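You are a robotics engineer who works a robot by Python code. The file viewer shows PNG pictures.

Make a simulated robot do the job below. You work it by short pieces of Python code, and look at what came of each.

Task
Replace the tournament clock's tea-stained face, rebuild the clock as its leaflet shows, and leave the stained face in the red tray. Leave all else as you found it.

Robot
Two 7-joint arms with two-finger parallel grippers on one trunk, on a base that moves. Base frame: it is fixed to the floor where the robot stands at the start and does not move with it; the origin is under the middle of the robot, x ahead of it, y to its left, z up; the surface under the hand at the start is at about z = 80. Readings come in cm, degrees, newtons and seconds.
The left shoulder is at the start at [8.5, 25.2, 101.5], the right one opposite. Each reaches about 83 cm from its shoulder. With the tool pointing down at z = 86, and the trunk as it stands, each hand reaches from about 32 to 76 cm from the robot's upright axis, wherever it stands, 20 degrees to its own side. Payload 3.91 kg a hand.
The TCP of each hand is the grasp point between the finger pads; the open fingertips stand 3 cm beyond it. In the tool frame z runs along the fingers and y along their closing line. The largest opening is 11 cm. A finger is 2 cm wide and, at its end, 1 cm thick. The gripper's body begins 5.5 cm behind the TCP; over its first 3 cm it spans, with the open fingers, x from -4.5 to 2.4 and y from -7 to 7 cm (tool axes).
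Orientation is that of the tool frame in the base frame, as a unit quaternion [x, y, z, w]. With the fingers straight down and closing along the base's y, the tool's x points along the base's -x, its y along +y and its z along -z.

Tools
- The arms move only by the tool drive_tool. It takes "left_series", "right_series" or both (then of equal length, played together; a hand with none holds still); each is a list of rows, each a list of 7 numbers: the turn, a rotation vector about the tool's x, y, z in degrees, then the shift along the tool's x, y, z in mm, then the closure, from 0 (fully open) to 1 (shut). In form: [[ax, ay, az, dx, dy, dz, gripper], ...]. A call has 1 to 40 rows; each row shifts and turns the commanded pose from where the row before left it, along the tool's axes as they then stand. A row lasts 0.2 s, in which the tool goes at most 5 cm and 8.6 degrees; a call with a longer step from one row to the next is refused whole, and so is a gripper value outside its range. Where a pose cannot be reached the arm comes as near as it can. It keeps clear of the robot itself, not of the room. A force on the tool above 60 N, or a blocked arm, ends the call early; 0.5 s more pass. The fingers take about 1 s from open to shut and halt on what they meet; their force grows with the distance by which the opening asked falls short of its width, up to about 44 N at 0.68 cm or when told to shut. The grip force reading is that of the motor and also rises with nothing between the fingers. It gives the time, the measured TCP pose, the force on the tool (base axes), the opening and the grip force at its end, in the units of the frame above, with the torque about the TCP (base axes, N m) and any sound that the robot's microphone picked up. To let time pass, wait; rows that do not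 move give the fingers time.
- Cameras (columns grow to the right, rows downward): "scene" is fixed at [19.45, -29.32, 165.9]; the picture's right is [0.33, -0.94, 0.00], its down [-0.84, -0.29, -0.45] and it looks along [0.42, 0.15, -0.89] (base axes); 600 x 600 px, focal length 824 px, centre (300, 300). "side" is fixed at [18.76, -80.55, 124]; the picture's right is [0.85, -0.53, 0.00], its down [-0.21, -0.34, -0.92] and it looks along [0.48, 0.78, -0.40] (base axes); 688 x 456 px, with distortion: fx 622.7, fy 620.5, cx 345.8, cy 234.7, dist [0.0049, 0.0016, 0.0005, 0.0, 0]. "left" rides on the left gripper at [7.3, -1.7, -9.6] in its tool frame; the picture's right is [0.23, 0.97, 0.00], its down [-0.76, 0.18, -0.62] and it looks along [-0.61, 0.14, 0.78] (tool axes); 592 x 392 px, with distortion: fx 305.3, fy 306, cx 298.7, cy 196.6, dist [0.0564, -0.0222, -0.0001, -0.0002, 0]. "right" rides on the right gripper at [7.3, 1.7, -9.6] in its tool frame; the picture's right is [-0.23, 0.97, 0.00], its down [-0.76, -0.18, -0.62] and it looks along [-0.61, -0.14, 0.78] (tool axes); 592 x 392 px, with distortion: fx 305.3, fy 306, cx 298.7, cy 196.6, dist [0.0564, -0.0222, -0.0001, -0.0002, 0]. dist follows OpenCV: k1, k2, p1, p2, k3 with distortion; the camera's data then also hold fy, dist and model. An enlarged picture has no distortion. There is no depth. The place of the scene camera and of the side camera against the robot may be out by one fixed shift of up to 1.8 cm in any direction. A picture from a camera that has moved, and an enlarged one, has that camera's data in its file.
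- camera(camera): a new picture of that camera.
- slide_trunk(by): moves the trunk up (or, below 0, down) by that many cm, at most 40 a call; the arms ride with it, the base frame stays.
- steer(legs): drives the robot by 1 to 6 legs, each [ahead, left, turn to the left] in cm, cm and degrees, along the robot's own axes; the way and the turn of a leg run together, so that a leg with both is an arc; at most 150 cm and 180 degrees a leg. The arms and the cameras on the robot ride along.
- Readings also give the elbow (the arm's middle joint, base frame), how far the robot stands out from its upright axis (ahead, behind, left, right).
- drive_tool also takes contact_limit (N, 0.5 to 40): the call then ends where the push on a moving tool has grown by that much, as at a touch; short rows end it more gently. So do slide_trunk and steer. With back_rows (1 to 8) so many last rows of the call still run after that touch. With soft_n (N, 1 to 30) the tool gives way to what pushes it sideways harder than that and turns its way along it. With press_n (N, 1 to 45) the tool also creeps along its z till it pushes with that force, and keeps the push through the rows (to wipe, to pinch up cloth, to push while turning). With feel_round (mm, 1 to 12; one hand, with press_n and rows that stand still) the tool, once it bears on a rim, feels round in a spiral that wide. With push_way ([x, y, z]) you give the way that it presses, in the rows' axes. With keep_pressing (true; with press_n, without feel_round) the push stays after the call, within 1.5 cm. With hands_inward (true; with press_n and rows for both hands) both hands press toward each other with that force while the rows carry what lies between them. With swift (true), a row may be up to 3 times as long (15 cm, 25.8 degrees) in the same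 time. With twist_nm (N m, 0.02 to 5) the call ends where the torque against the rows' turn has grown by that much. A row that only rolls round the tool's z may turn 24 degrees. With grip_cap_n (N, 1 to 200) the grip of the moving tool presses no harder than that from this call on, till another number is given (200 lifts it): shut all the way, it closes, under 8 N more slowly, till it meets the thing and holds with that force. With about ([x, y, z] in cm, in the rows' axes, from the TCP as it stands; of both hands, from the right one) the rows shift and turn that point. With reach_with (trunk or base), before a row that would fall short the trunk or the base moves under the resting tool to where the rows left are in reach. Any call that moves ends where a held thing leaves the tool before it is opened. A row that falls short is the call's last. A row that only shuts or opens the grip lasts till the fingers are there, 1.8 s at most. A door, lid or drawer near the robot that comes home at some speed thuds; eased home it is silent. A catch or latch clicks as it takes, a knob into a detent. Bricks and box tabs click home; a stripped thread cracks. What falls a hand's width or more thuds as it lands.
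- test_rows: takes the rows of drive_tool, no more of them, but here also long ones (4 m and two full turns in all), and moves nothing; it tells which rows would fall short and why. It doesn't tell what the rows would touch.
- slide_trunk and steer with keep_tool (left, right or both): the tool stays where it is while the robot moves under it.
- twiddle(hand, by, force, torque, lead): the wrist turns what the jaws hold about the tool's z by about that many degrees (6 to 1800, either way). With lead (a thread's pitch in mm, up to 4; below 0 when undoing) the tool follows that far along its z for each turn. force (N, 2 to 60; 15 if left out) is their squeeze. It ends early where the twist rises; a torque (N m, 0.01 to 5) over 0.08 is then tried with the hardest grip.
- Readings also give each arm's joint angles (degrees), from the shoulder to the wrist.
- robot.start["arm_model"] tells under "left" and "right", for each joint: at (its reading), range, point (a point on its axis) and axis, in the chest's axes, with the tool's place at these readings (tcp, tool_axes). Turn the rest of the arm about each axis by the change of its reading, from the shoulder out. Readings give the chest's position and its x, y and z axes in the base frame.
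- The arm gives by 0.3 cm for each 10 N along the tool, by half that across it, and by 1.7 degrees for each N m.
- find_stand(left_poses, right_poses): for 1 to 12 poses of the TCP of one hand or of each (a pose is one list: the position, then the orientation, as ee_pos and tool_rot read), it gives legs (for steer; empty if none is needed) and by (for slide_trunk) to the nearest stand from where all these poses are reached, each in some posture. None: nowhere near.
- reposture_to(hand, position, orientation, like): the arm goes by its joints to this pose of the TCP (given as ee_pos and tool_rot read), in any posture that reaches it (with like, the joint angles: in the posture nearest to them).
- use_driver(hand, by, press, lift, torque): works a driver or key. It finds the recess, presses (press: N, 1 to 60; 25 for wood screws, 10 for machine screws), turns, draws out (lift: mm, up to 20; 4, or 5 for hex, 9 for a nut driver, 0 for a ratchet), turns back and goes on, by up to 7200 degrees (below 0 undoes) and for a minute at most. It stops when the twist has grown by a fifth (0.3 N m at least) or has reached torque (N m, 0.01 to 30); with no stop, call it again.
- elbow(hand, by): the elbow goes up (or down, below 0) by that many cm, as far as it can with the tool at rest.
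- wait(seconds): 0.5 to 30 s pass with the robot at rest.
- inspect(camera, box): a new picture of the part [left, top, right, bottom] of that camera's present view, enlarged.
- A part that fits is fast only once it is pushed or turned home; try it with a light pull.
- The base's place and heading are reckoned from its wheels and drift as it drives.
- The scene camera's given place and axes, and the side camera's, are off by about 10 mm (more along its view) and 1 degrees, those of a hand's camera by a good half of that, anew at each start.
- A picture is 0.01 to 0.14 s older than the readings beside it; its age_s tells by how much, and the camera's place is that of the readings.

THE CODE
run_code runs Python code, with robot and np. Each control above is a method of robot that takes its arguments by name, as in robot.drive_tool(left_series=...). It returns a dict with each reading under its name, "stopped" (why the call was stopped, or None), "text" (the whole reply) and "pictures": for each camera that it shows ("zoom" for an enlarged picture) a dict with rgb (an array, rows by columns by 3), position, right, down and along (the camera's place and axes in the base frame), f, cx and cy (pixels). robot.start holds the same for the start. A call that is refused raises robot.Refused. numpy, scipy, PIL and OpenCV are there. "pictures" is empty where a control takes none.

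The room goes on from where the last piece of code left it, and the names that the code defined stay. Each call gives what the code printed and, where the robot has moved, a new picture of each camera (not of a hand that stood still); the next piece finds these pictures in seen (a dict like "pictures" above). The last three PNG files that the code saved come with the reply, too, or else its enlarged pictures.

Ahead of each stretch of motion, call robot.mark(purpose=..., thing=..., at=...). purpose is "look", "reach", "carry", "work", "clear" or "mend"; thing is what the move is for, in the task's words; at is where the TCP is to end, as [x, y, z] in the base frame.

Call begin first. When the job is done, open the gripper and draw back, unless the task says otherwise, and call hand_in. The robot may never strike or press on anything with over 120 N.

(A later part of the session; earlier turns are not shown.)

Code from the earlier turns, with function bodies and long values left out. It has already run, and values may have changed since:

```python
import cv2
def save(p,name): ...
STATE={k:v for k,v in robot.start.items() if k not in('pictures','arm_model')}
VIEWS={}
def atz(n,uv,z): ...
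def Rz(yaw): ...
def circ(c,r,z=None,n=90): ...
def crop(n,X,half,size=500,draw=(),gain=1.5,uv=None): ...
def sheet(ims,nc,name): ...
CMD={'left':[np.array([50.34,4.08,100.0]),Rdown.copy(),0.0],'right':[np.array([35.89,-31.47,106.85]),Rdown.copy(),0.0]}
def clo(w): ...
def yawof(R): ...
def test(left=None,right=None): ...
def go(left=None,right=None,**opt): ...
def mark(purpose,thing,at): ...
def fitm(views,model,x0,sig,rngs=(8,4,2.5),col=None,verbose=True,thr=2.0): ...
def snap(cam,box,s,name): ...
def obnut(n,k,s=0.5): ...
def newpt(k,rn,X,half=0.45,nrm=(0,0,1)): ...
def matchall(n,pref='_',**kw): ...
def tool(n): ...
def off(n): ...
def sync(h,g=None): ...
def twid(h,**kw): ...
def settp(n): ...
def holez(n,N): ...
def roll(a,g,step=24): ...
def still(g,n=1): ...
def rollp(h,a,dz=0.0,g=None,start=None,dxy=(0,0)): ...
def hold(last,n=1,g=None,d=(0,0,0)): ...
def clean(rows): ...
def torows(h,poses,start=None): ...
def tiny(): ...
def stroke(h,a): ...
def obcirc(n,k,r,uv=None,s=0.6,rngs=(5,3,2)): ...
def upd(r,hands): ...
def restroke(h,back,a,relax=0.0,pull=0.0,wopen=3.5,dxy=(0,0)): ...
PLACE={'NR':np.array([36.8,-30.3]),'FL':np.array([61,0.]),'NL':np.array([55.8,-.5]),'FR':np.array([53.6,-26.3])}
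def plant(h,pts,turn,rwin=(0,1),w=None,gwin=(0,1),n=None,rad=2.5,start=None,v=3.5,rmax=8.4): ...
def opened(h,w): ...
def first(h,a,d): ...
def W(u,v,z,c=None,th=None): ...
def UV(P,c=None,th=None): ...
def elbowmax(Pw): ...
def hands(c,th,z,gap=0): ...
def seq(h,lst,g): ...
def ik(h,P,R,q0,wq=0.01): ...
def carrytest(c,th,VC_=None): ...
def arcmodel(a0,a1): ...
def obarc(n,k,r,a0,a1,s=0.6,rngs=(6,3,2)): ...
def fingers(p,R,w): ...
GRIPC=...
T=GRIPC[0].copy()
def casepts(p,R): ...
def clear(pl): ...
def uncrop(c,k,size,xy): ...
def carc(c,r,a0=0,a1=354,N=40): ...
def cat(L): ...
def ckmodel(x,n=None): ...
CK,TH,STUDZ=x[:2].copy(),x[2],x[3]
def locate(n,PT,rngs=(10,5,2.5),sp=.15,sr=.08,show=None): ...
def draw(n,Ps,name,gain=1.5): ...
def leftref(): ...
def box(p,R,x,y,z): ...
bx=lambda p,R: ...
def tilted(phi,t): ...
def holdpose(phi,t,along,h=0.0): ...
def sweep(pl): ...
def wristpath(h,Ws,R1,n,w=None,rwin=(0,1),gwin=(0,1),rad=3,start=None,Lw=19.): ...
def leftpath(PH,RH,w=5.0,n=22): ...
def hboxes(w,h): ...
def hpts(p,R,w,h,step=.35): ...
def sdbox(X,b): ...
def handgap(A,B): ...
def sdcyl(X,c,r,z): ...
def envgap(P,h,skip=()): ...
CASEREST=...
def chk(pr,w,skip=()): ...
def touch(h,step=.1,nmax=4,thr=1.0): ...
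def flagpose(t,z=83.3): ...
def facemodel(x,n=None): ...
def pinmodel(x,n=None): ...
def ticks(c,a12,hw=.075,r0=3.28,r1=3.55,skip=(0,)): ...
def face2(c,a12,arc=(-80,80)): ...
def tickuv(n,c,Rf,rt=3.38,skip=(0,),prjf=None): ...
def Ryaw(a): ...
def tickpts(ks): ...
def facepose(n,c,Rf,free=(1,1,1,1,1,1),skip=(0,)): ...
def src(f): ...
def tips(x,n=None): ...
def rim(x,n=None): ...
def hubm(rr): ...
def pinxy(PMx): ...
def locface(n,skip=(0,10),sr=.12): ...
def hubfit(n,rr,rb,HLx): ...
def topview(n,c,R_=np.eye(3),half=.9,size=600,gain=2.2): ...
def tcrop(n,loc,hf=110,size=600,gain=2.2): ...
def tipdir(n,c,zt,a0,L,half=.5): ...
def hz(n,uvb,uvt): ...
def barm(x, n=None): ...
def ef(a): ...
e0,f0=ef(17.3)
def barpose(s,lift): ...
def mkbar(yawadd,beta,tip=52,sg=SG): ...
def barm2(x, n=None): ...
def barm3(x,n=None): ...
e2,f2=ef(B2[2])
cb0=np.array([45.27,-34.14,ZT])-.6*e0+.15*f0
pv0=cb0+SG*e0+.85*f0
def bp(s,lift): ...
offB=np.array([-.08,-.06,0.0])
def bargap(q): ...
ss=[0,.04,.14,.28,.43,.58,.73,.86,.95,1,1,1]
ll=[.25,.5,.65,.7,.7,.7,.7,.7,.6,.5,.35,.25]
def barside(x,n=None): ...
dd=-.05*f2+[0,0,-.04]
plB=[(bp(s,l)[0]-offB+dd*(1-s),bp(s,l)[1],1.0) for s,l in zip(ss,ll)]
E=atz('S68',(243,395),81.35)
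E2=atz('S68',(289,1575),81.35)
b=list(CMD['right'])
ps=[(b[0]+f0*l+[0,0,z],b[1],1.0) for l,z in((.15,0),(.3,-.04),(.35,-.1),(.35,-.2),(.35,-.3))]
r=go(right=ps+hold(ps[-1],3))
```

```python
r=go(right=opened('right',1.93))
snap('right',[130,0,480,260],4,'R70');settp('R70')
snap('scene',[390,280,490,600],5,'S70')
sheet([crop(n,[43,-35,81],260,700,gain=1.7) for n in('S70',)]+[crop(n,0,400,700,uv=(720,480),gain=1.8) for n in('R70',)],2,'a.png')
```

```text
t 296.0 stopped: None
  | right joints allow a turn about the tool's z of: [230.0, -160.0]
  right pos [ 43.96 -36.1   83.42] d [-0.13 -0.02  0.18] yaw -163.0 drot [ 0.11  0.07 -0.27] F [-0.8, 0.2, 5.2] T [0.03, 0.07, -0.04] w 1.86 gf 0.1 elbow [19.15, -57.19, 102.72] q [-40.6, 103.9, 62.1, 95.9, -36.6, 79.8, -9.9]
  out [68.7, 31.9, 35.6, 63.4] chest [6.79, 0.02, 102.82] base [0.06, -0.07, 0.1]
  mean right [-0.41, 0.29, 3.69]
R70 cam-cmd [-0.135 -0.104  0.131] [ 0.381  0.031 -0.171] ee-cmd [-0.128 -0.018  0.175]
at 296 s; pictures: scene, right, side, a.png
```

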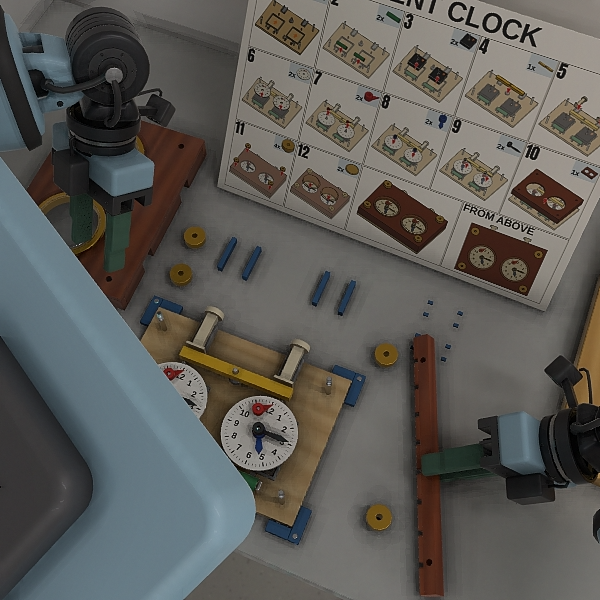

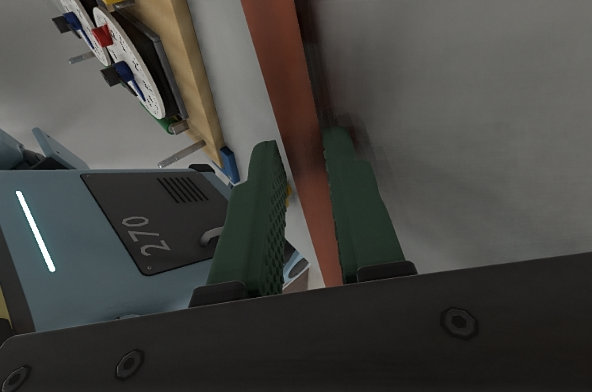

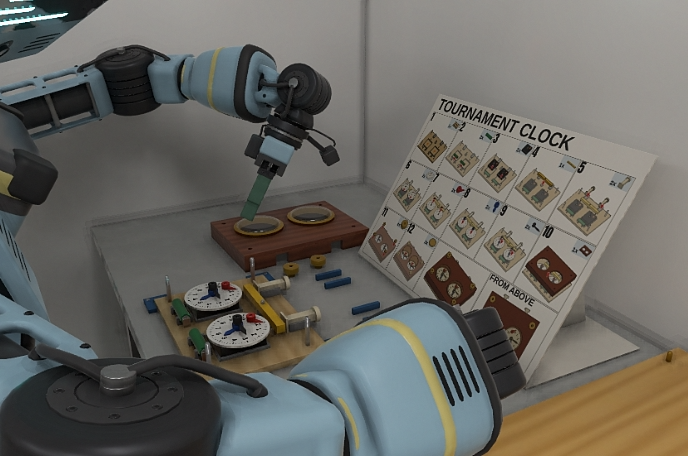

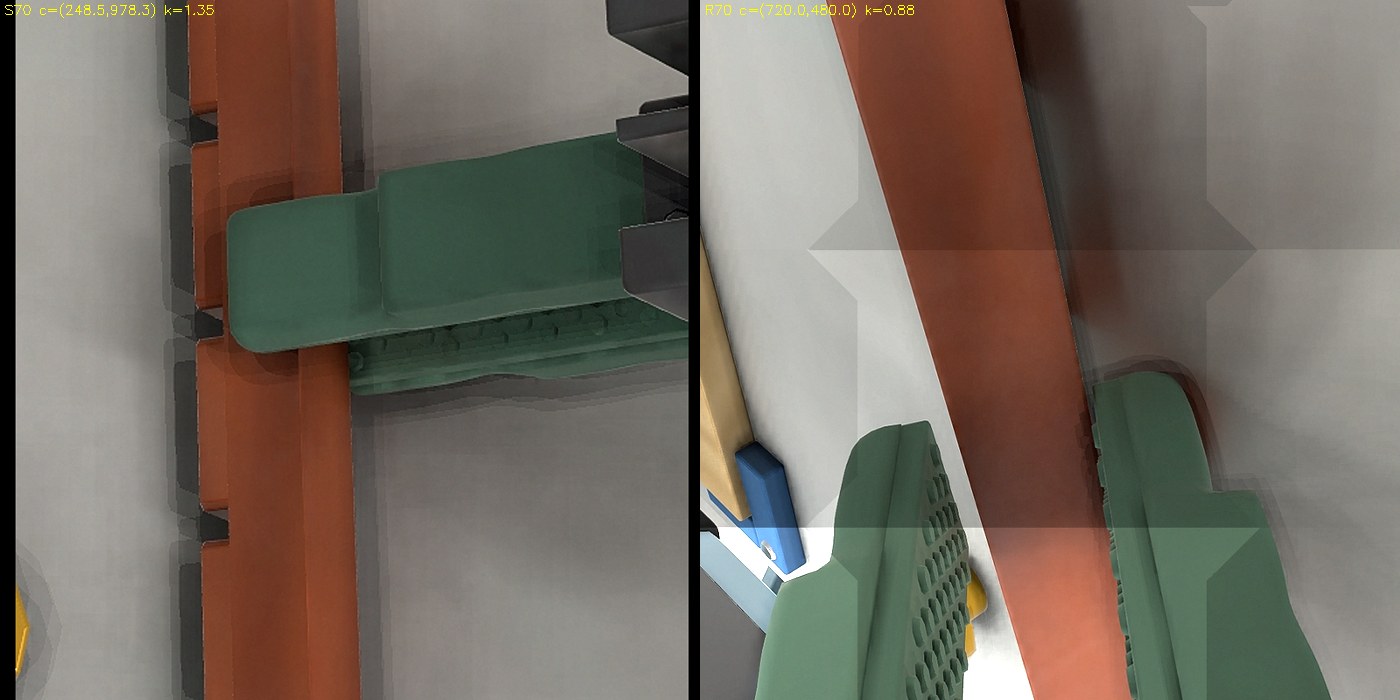

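```python
b=list(CMD['right']);zt=b[1][:,2]
pl=[(b[0]-zt*s,b[1],b[2]) for s in(.12,.3,.5,.75,1.2,2.0,3.0,3.7,4.0)]
r=go(right=pl,grip_cap_n=200)
snap('scene',[390,280,490,600],5,'S71')
snap('right',[200,0,420,290],4,'R71');settp('R71')
sheet([np.clip(VIEWS['S71']['rgb']*1.7,0,255).astype(np.uint8)],1,'a.png')
```

```text
t 298.1 stopped: None
  | right joints allow a turn about the tool's z of: [190.0, -160.0]
  right pos [ 44.91 -39.06  85.79] d [-0.09 -0.05 -0.03] yaw -162.9 drot [ 0.12  0.02 -0.17] F [1.0, -0.5, -0.9] T [0.01, 0.0, 0.03] w 1.92 gf 0.2 elbow [19.17, -56.68, 103.19] q [-37.9, 104.0, 62.5, 90.3, -35.8, 86.3, -10.9]
  out [68.7, 31.9, 35.6, 63.6] chest [6.81, -0.0, 102.82] base [0.06, -0.07, 0.1]
R71 cam-cmd [-0.21  -0.019  0.029] [ 0.16  -0.022 -0.281] ee-cmd [-0.089 -0.053 -0.026]
at 298 s; pictures: scene, right, side, a.png
```

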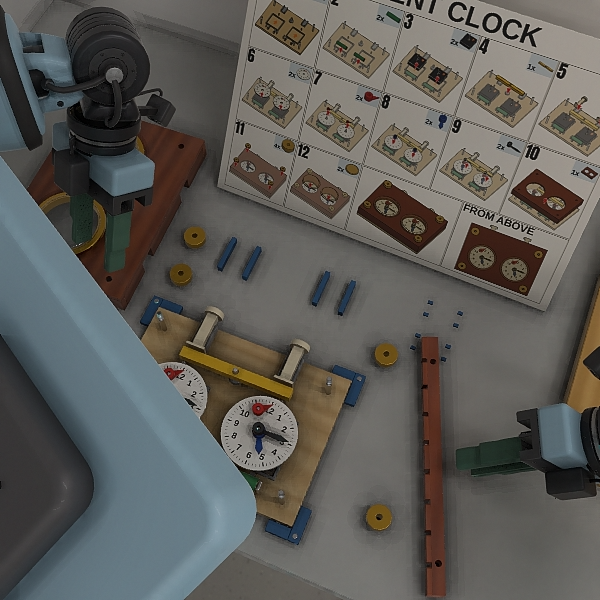

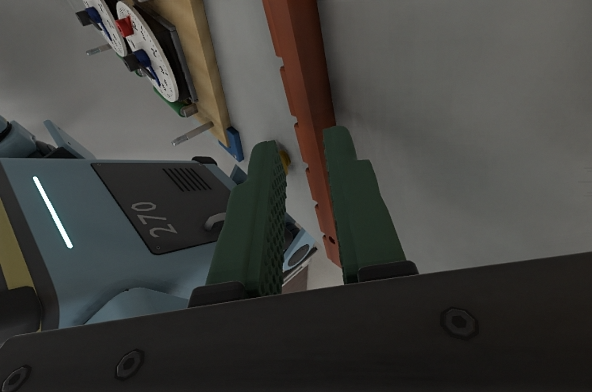

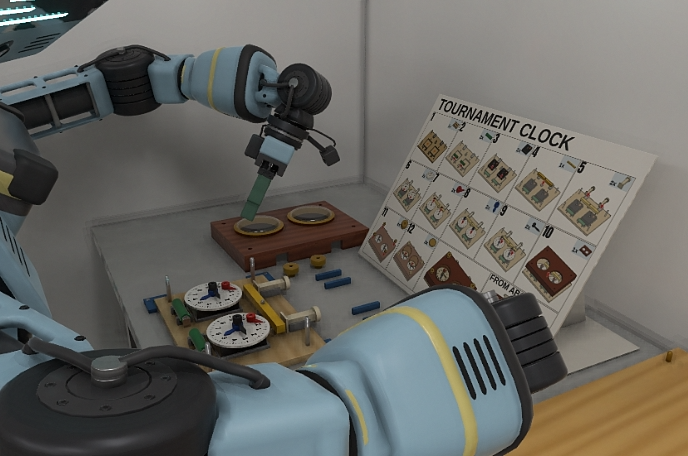

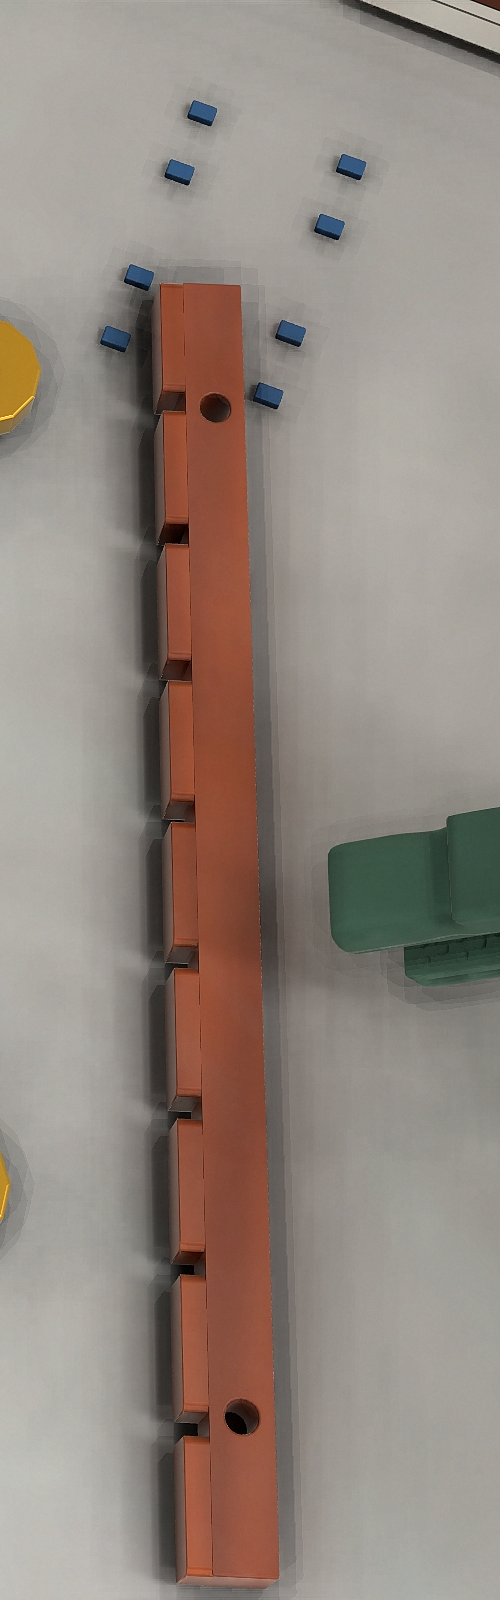

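```python
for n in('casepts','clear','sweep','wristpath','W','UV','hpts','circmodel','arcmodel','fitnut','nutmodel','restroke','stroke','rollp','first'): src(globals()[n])
print(GRIPC,CASEREST,PLACE)
snap('side',[130,190,380,400],6,'D72');snap('scene',[20,110,380,560],5,'S72')
ST={}
for k,(u,v) in dict(NR=(-6.4,-9.9),FR=(6.4,-9.9),FL=(6.4,9.9),NL=(-6.4,9.9)).items():
    vs=['D72'] if k=='NL' else ['D72','S72']
    x=fitm(vs,lambda x,n=None:carc(x,.2,N=20),W(u,v,STUDZ)+[.05,0,0],[.3,.3,.001 if k=='NL' else .1],rngs=(4,2.5,2));ST[k]=x;print(k,x-W(u,v,STUDZ))
sheet([crop(n,ST[k],40,400,draw=[circ(ST[k],.2,n=12)],gain=1.4) for n in('D72','S72') for k in ST],4,'a.png')
```

```text
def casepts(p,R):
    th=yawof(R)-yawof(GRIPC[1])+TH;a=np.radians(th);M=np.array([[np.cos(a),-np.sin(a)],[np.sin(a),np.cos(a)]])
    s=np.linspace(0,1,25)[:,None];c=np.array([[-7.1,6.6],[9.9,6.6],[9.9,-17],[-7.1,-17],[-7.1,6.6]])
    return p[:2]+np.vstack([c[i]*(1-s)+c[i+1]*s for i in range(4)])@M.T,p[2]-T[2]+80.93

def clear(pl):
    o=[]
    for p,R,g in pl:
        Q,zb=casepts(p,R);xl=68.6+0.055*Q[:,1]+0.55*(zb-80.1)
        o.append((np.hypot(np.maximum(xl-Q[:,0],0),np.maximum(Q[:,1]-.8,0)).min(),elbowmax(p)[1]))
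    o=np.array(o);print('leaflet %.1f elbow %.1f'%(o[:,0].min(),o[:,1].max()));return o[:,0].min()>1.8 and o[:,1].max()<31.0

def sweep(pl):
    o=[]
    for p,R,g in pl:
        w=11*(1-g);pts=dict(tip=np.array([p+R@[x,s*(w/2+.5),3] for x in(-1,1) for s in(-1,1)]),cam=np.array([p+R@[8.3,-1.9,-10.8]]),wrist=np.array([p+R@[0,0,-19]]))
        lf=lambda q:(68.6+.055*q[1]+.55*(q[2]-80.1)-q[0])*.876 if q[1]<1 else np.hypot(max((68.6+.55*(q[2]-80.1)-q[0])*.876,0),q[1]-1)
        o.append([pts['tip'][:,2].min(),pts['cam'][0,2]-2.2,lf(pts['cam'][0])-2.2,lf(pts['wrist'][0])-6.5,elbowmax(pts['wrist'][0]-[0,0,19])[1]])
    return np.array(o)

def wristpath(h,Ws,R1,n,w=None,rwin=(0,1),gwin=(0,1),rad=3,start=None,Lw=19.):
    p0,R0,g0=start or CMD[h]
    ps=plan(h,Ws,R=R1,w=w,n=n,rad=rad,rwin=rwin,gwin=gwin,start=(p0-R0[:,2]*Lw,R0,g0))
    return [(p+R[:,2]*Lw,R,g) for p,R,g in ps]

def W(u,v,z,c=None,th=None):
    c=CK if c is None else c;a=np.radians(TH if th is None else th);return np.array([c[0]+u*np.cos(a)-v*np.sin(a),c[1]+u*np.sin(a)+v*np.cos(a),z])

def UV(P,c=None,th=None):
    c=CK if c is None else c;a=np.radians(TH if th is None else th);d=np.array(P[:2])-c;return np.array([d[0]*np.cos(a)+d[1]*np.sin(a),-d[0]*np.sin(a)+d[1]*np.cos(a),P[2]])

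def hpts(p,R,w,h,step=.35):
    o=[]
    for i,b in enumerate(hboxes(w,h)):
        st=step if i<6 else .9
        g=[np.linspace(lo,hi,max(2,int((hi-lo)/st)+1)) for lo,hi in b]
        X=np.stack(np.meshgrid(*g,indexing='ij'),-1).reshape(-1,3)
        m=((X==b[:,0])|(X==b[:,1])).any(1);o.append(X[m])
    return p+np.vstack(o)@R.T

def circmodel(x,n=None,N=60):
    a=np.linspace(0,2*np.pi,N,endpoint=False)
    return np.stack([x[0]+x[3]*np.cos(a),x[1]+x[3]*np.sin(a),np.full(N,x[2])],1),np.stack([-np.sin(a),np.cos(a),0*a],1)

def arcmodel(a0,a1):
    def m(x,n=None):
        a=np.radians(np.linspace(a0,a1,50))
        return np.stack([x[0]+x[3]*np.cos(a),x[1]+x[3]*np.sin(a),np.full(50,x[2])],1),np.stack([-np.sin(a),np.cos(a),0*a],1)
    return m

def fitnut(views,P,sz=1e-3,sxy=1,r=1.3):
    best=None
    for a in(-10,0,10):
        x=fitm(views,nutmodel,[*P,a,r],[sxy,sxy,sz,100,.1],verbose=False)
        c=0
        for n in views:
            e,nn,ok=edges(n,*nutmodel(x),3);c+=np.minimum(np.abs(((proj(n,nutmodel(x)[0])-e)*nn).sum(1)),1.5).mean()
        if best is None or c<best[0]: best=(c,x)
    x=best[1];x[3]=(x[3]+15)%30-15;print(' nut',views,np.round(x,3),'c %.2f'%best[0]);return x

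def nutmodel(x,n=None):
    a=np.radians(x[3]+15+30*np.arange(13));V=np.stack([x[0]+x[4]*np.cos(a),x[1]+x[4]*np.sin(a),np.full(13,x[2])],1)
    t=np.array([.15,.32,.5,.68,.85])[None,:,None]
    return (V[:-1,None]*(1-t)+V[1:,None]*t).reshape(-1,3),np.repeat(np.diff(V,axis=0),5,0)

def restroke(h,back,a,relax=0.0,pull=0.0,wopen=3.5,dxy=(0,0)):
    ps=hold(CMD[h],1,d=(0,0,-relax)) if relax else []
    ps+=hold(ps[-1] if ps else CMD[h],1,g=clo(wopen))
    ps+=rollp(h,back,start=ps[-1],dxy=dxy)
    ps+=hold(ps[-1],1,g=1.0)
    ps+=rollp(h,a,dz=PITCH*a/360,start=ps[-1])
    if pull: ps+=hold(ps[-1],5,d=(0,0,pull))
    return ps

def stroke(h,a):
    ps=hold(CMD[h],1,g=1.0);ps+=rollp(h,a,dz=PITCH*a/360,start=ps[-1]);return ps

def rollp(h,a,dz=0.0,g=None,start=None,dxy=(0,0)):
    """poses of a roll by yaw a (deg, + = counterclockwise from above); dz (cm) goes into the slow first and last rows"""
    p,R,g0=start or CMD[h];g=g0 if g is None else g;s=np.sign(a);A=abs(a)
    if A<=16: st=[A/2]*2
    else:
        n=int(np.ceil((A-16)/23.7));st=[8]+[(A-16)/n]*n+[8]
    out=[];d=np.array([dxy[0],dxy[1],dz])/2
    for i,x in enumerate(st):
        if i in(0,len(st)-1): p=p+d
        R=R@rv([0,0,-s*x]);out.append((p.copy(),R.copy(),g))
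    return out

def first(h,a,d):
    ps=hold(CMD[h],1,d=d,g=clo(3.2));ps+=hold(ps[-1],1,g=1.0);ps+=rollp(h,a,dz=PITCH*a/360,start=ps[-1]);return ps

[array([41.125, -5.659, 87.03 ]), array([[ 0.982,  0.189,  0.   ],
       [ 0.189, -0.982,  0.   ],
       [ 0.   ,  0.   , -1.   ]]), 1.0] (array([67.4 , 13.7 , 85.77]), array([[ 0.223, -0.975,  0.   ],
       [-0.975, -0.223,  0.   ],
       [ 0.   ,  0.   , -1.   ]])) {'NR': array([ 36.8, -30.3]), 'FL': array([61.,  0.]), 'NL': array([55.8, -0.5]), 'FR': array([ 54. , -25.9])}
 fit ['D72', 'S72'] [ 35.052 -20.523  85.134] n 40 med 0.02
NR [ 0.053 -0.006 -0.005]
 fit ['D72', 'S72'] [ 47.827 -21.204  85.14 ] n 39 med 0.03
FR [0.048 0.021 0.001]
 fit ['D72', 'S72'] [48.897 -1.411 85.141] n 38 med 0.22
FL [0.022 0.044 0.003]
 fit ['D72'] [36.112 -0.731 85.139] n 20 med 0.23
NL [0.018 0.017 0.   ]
at 298 s; pictures: a.png
```

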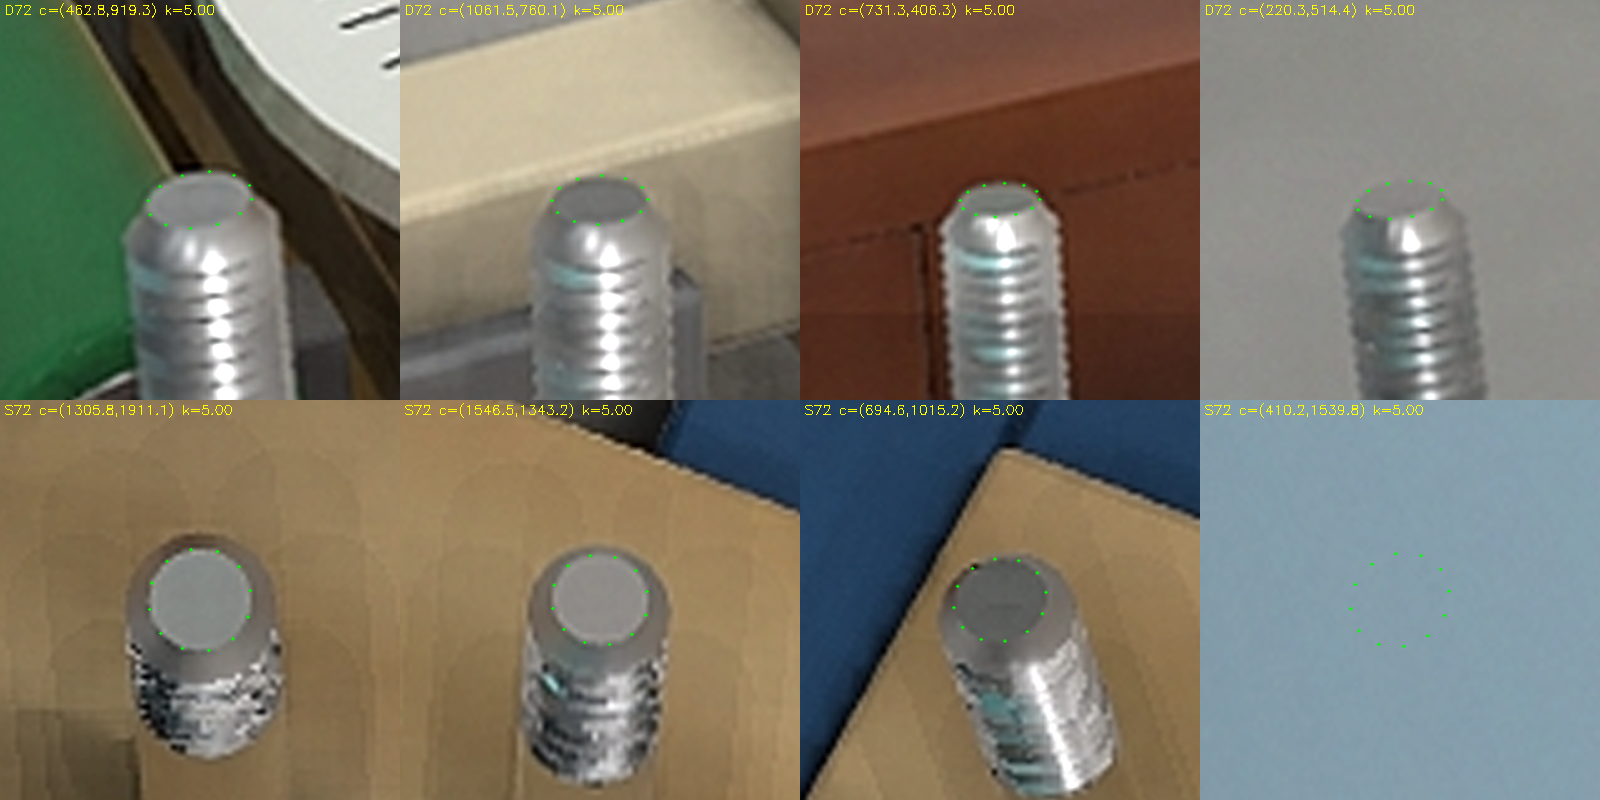

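```python
CK=CK+[.035,.02];TH=TH+.087;print(CK,TH)
HOLES=dict(NR=(-6.4,-9.9),FR=(6.4,-9.9),FL=(6.4,9.9),NL=(-6.4,9.9))
def casem(x,n=None,holes=('NR','FR','FL','NL'),bez=True):
    # x: cx,cy,ztop,yaw
    L=[carc(W(*HOLES[k],x[2],x[:2],x[3]),.38,N=14) for k in holes]
    return cat(L)
bz=np.array([67.3,13.7]);th0=TH-88;a=np.radians(th0);c0=bz-np.array([-1.2*np.cos(a)-5.2*np.sin(a),-1.2*np.sin(a)+5.2*np.cos(a)])
x0=np.r_[c0,83.01,th0]
sheet([crop(n,W(*HOLES[k],x0[2],x0[:2],x0[3]),70,400,draw=[casem(x0)[0]],gain=1.6) for n in('D72','S72') for k in HOLES],4,'a.png')
draw('D72',[casem(x0)[0],circ(bz,4.4,z=83.5)],'b.png')
```

```text
[ 41.972 -10.966] -3.0832021313289046
at 298 s; pictures: a.png, b.png
```

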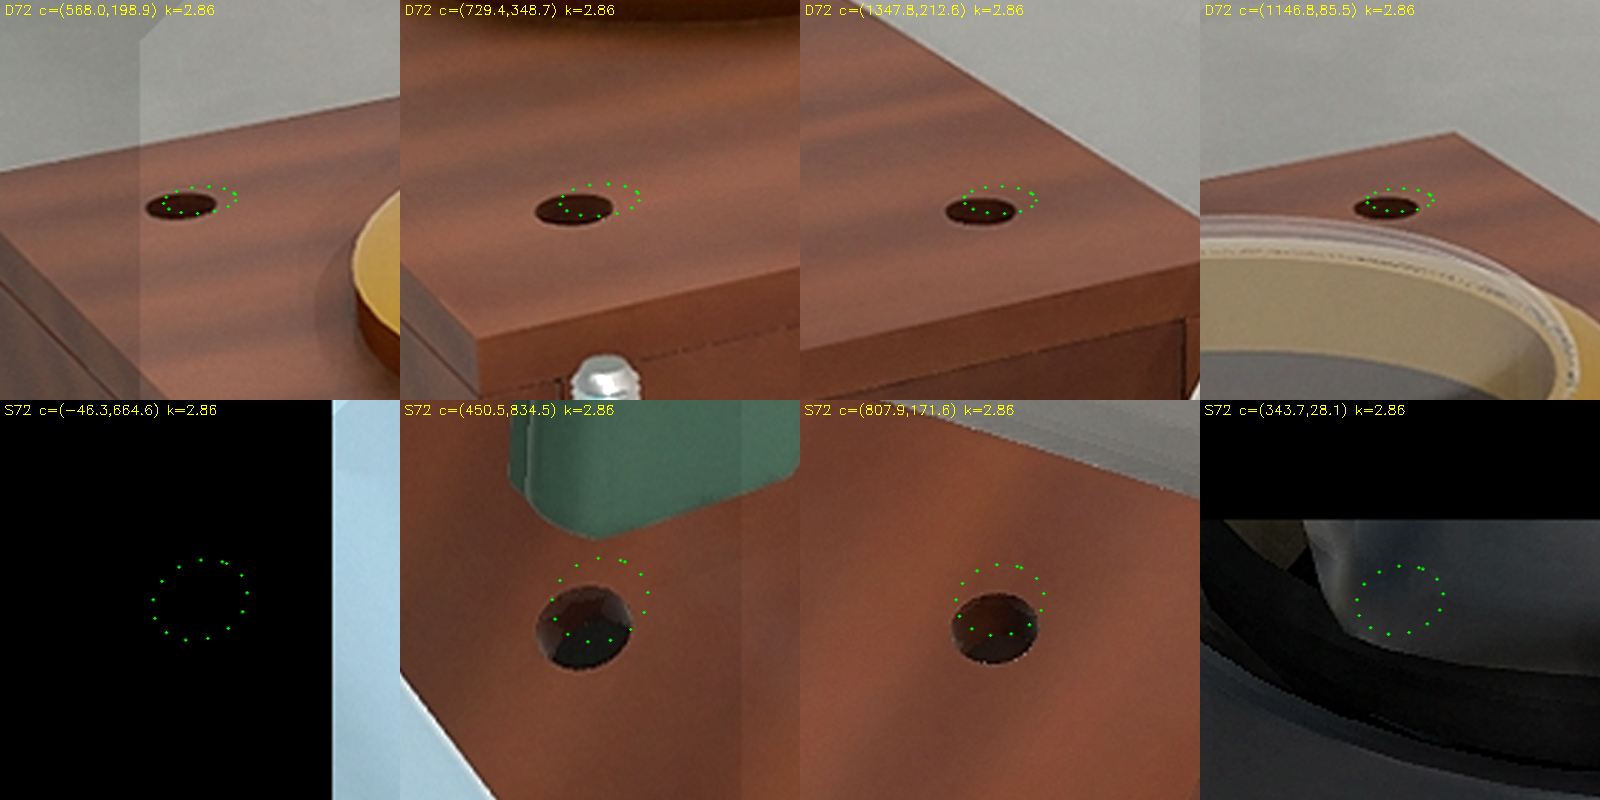

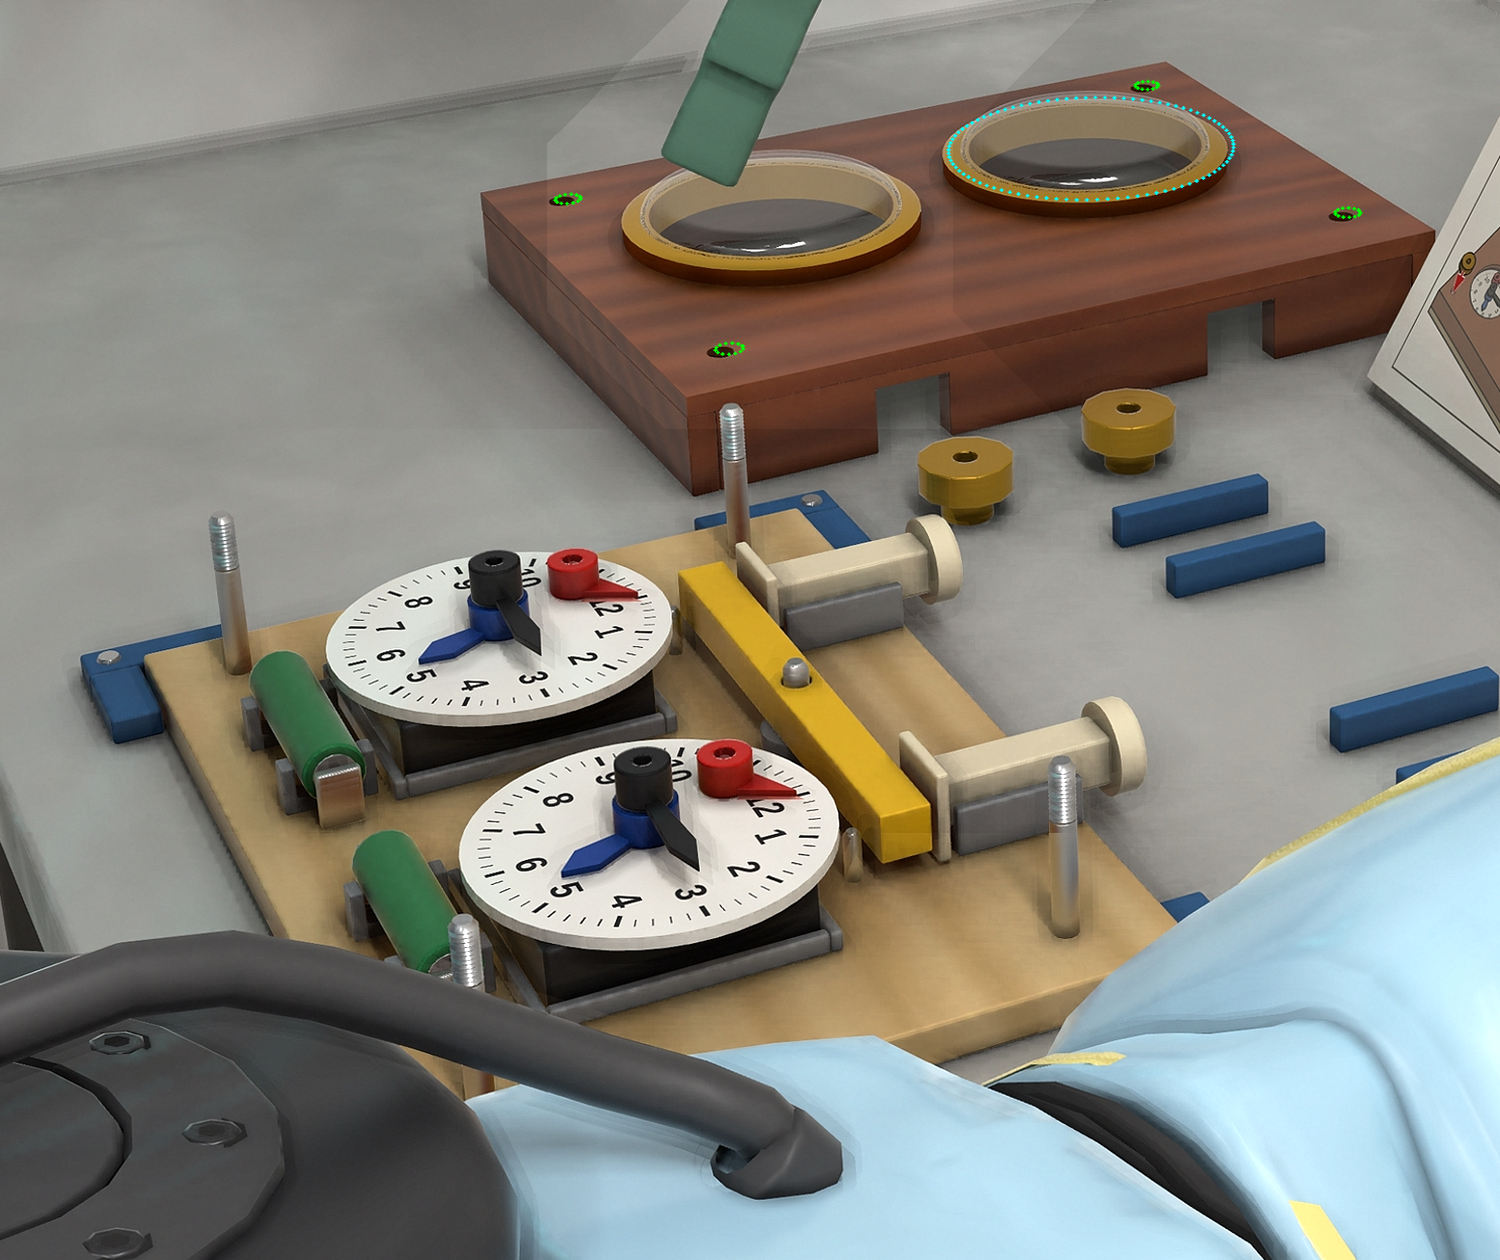

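```python
cm=lambda x,n=None:casem(x,holes=('FR','FL') if n=='S72' else tuple(HOLES))
CS=fitm(['D72','S72'],cm,x0+[-.25,-.05,0,0],[.5,.5,.2,2],rngs=(6,4,2.5))
bz=W(-1.2,5.2,CS[2],CS[:2],CS[3]);print('bezel',bz)
xb=fitm(['D72'],lambda x,n=None:carc(np.r_[x,CS[2]+.5],4.4,170,330,40),bz[:2],[.3,.3],rngs=(4,2.5))
for n in('L10','L11','L17','L18'):
    p,R=tool(n);print(n,np.round(p,3),round(yawof(R),2),'cmd',np.round(VIEWS[n]['cmd'][0],3),round(yawof(VIEWS[n]['cmd'][1]),2),VIEWS[n]['rgb'].shape,VIEWS[n]['state']['left_joint angles'],VIEWS[n]['state']['left_gripper_width'])
print(T, STATE['left_joint angles'],STATE['left_elbow'])
ims=[cv2.resize(np.clip(VIEWS[n]['rgb']*1.6,0,255).astype(np.uint8),(900,int(900*VIEWS[n]['rgb'].shape[0]/VIEWS[n]['rgb'].shape[1]))) for n in('L10','L11','L17')]
save(np.vstack(ims),'a.png')
sheet([crop(n,W(7,0,82.5),430,700,gain=1.6) for n in('S12','S72')],2,'b.png')
```

```text
fit ['D72', 'S72'] [ 61.849  12.592  82.955 -91.34 ] n 84 med 0.25
bezel [67.076 13.67  82.955]
 fit ['D72'] [67.087 13.693] n 40 med 0.01
L10 [41.132 -5.634 87.   ] -169.25 cmd [41.125 -5.659 87.03 ] -169.13 (840, 1356, 3) [136.3, 4.8, -93.8, 101.4, -79.6, 85.4, 106.6] 8.4
L11 [41.102 -5.714 87.475] -169.25 cmd [41.125 -5.659 87.53 ] -169.13 (840, 1356, 3) [136.6, 4.7, -93.5, 101.2, -79.1, 85.9, 106.5] 8.4
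L17 [67.385 13.715 85.91 ] 102.58 cmd [67.4  13.7  85.77] 102.87 (840, 1356, 3) [127.4, 14.0, -88.5, 52.2, -89.3, 92.9, -39.1] 8.4
L18 [ 43.39  -14.812  85.595] -155.89 cmd [ 43.38  -14.745  85.609] -155.57 (540, 810, 3) [124.7, -8.4, -99.2, 55.7, -32.1, 87.0, 82.6] 5.11
[41.125 -5.659 87.03 ] [137.2, 10.2, -100.4, 63.2, -52.9, 107.0, 25.6] [41.27, 28.1, 108.34]
at 298 s; pictures: a.png, b.png
```

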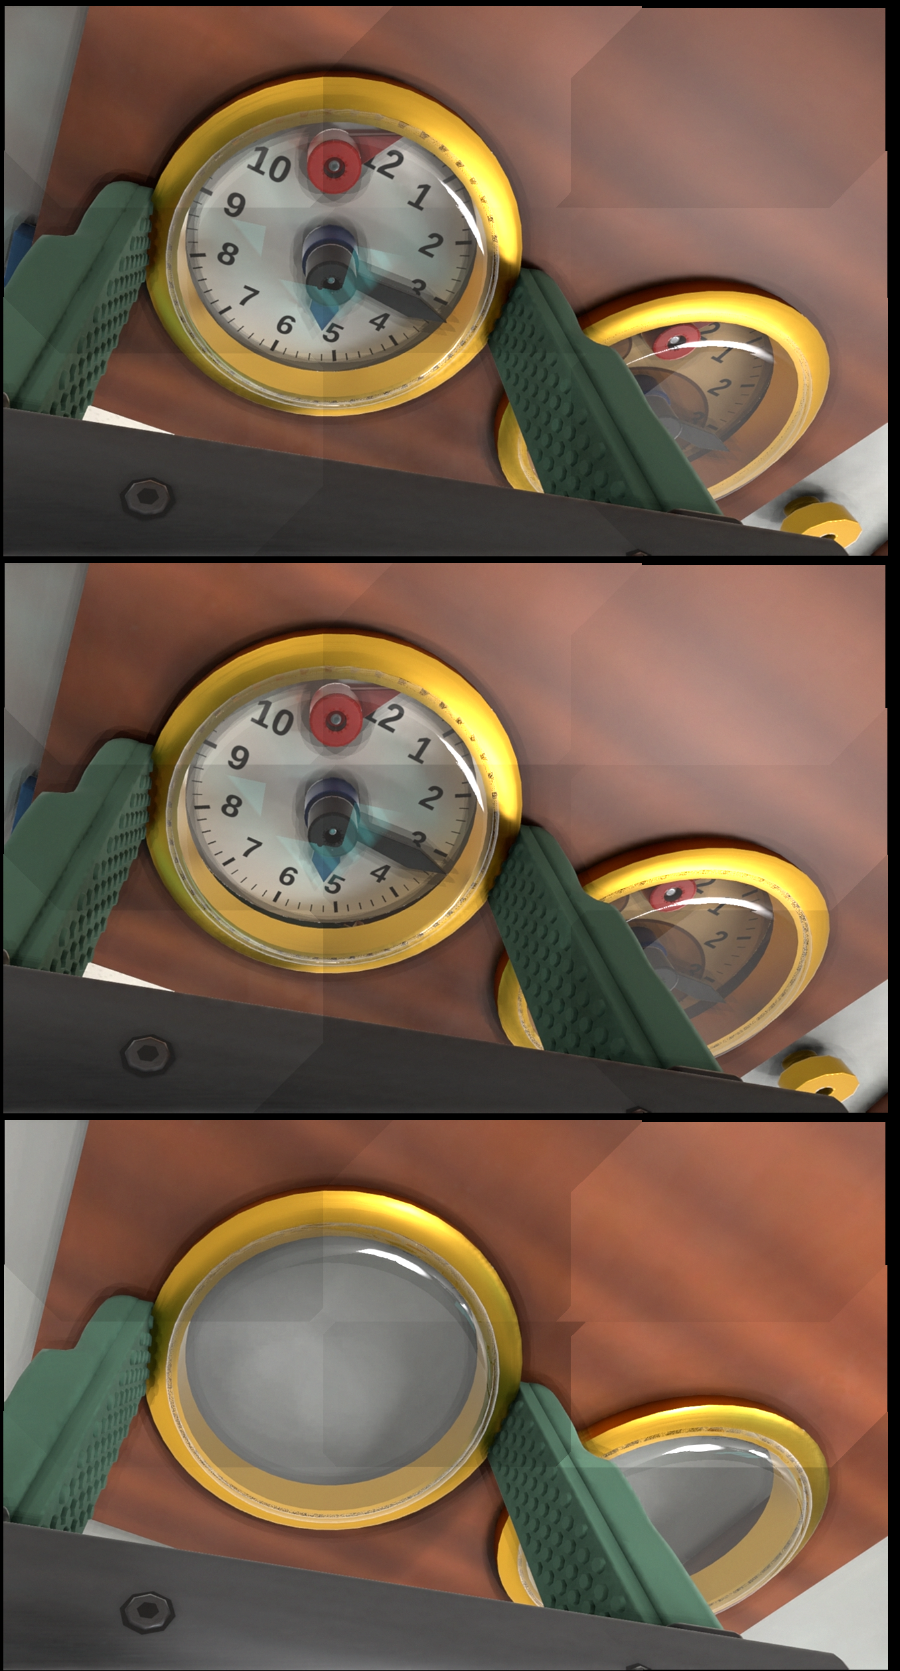

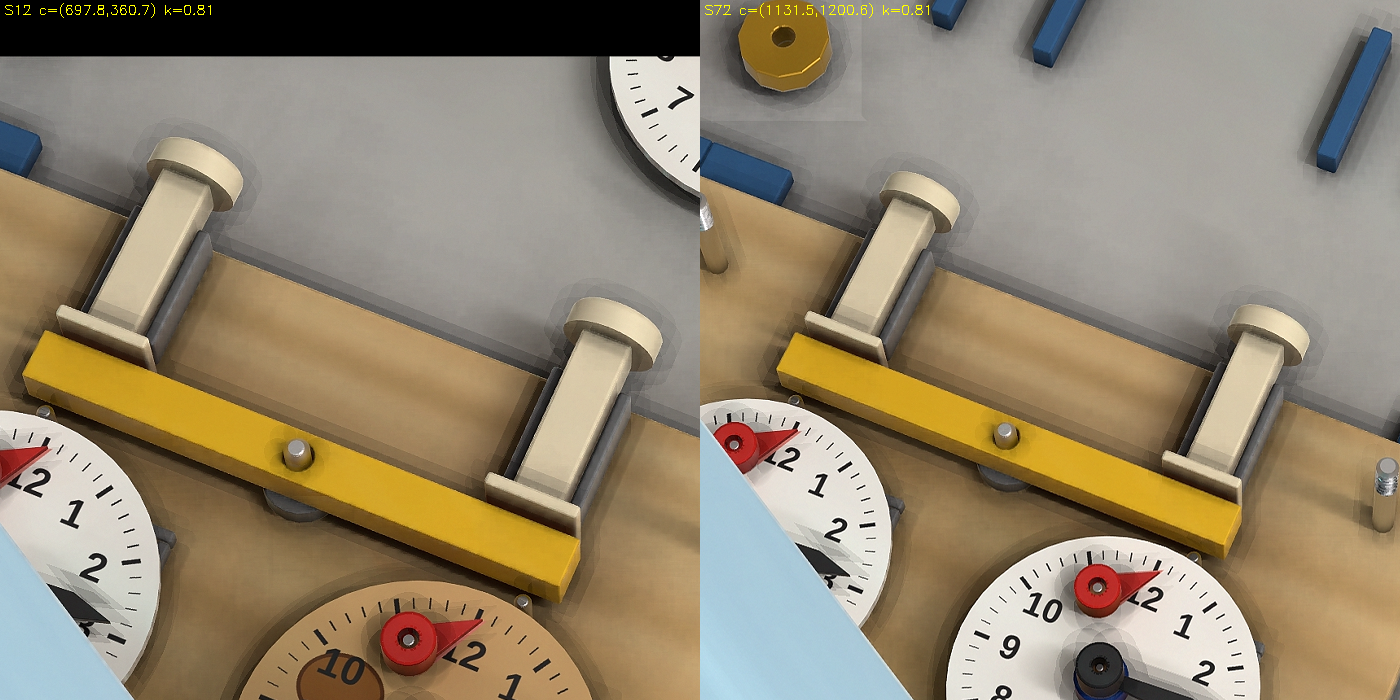

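```python
Rc=Rz(102.75);Pc=np.array([67.3,13.7,86.05]);hov=Pc+[0,0,1.2]
p0,R0,g0=CMD['left'];w0=p0-R0[:,2]*19;print(w0)
pl=wristpath('left',[np.r_[hov[:2]+[-.3,-.3],109.0],hov+[0,0,19]],Rc,13,w=9.5,rwin=(0,.8),gwin=(0.05,.6),rad=2.5)
o=sweep(pl)
for q,x in zip(pl,o): print(np.round(q[0],2),np.round(x,1))
t=test(left=pl)
```

```text
[ 62.5    5.92 108.05]
[53.5   6.55 91.39] [87.7 94.7  8.7 12.9 28.6]
[54.25  7.17 91.19] [87.4 94.9  8.5 12.8 28.8]
[55.41  8.06 90.92] [87.1 95.2  8.1 12.7 29. ]
[56.94  9.1  90.6 ] [86.7 95.6  7.7 12.7 29.3]
[58.73 10.16 90.31] [86.5 96.1  7.4 12.6 29.6]
[60.69 11.14 90.07] [86.3 96.6  7.1 12.7 29.9]
[62.72 11.98 89.93] [86.3 97.2  7.  12.7 30.1]
[64.67 12.63 89.8 ] [86.4 97.8  7.  12.9 30.3]
[66.42 13.02 89.36] [86.3 97.8  6.9 12.8 30.4]
[67.06 13.4  88.63] [85.6 97.2  6.6 12.7 30.5]
[67.22 13.61 87.92] [84.9 96.5  6.3 12.4 30.6]
[67.28 13.68 87.43] [84.4 96.   6.1 12.3 30.6]
[67.3  13.7  87.25] [84.3 95.9  6.1 12.2 30.6]
every row is in reach
at 298 s; pictures: scene, side
```

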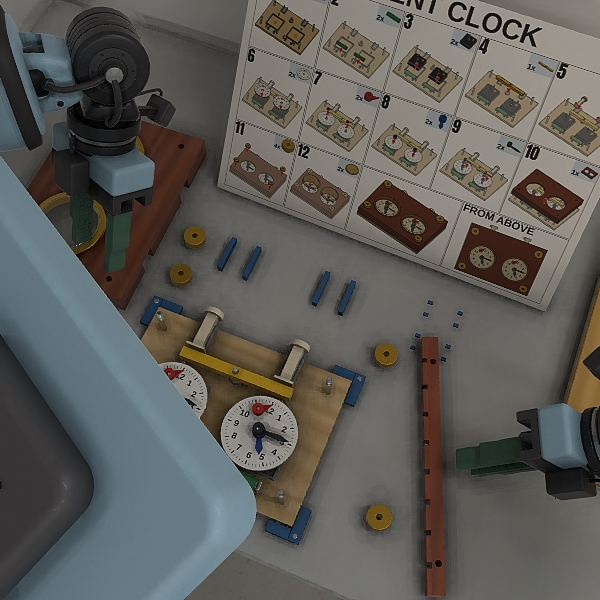

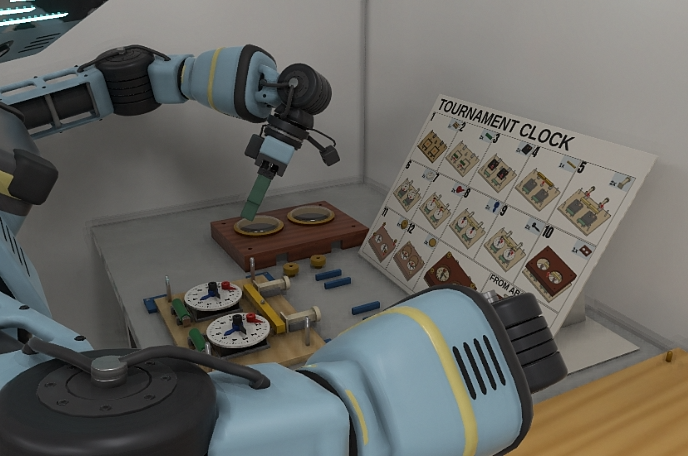

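```python
mark('reach','clock case',Pc)
r=go(left=pl+hold(pl[-1],2),grip_cap_n=200)
snap('left',[140,0,592,280],3,'L73');settp('L73')
def bezm(x,n=None):
    # x: left bezel centre xy, z of flange top, case yaw
    a=np.radians(x[3]);c2=np.r_[x[:2]+10.4*np.array([np.sin(a),-np.cos(a)]),x[2]]
    t=x[3]+14
    return cat([carc(x[:3],4.4,t-65,t+65,26),carc(x[:3],4.4,t+125,t+235,22),carc(c2,4.4,t-120,t+20,24)])
def inhand(n,x0):
    x=fitm([n],bezm,x0,[.5,.5,.5,2],rngs=(12,6,3));p,R=tool(n);print('  ',n,'bezel in tool',(x[:3]-p)@R,'yaw rel',(x[3]-yawof(R)+180)%360-180);return x
x10=inhand('L10',np.r_[41.026,-5.728,84.44,-3.17])
x17=inhand('L17',np.r_[67.3,13.7,83.35,-91.3])
x73=inhand('L73',np.r_[67.1,13.7,83.5,-91.3])
draw('L73',[bezm(x73)[0],fingers(*tool('L73'),9.5)],'a.png');draw('L10',[bezm(x10)[0]],'b.png')
```

```text
t 301.2 stopped: None
  | left joints allow a turn about the tool's z of: [130.0, -210.0]
  left pos [67.31 13.78 87.37] d [0.01 0.08 0.12] yaw 103.1 drot [0.07 0.09 0.32] F [-0.3, -0.9, -0.7] T [0.0, 0.0, 0.02] w 9.46 gf 0.1 elbow [41.07, 30.07, 106.11] q [133.3, 13.8, -99.1, 52.2, -79.2, 89.5, -39.1]
  out [73.6, 31.9, 37.6, 63.5] chest [6.82, -0.0, 102.82] base [0.06, -0.07, 0.1]
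  mean left [-0.01, 0.24, 0.14]
L73 cam-cmd [-0.018  0.076  0.067] [-0.043  0.211  0.368] ee-cmd [0.01 0.08 0.12]
 fit ['L10'] [41.014 -5.648 84.38  -3.257] n 72 med 0.24
   L10 bezel in tool [-0.132  0.003  2.619] yaw rel 165.99398719978967
 fit ['L17'] [ 67.369  13.832  83.282 -91.452] n 71 med 0.03
   L17 bezel in tool [-0.13   0.004  2.627] yaw rel 165.9637279708623
 fit ['L73'] [ 67.123  13.685  83.452 -91.418] n 71 med 0.21
   L73 bezel in tool [0.015 0.18  3.859] yaw rel 165.48580164315382
at 301 s; pictures: scene, left, side, a.png, b.png
```

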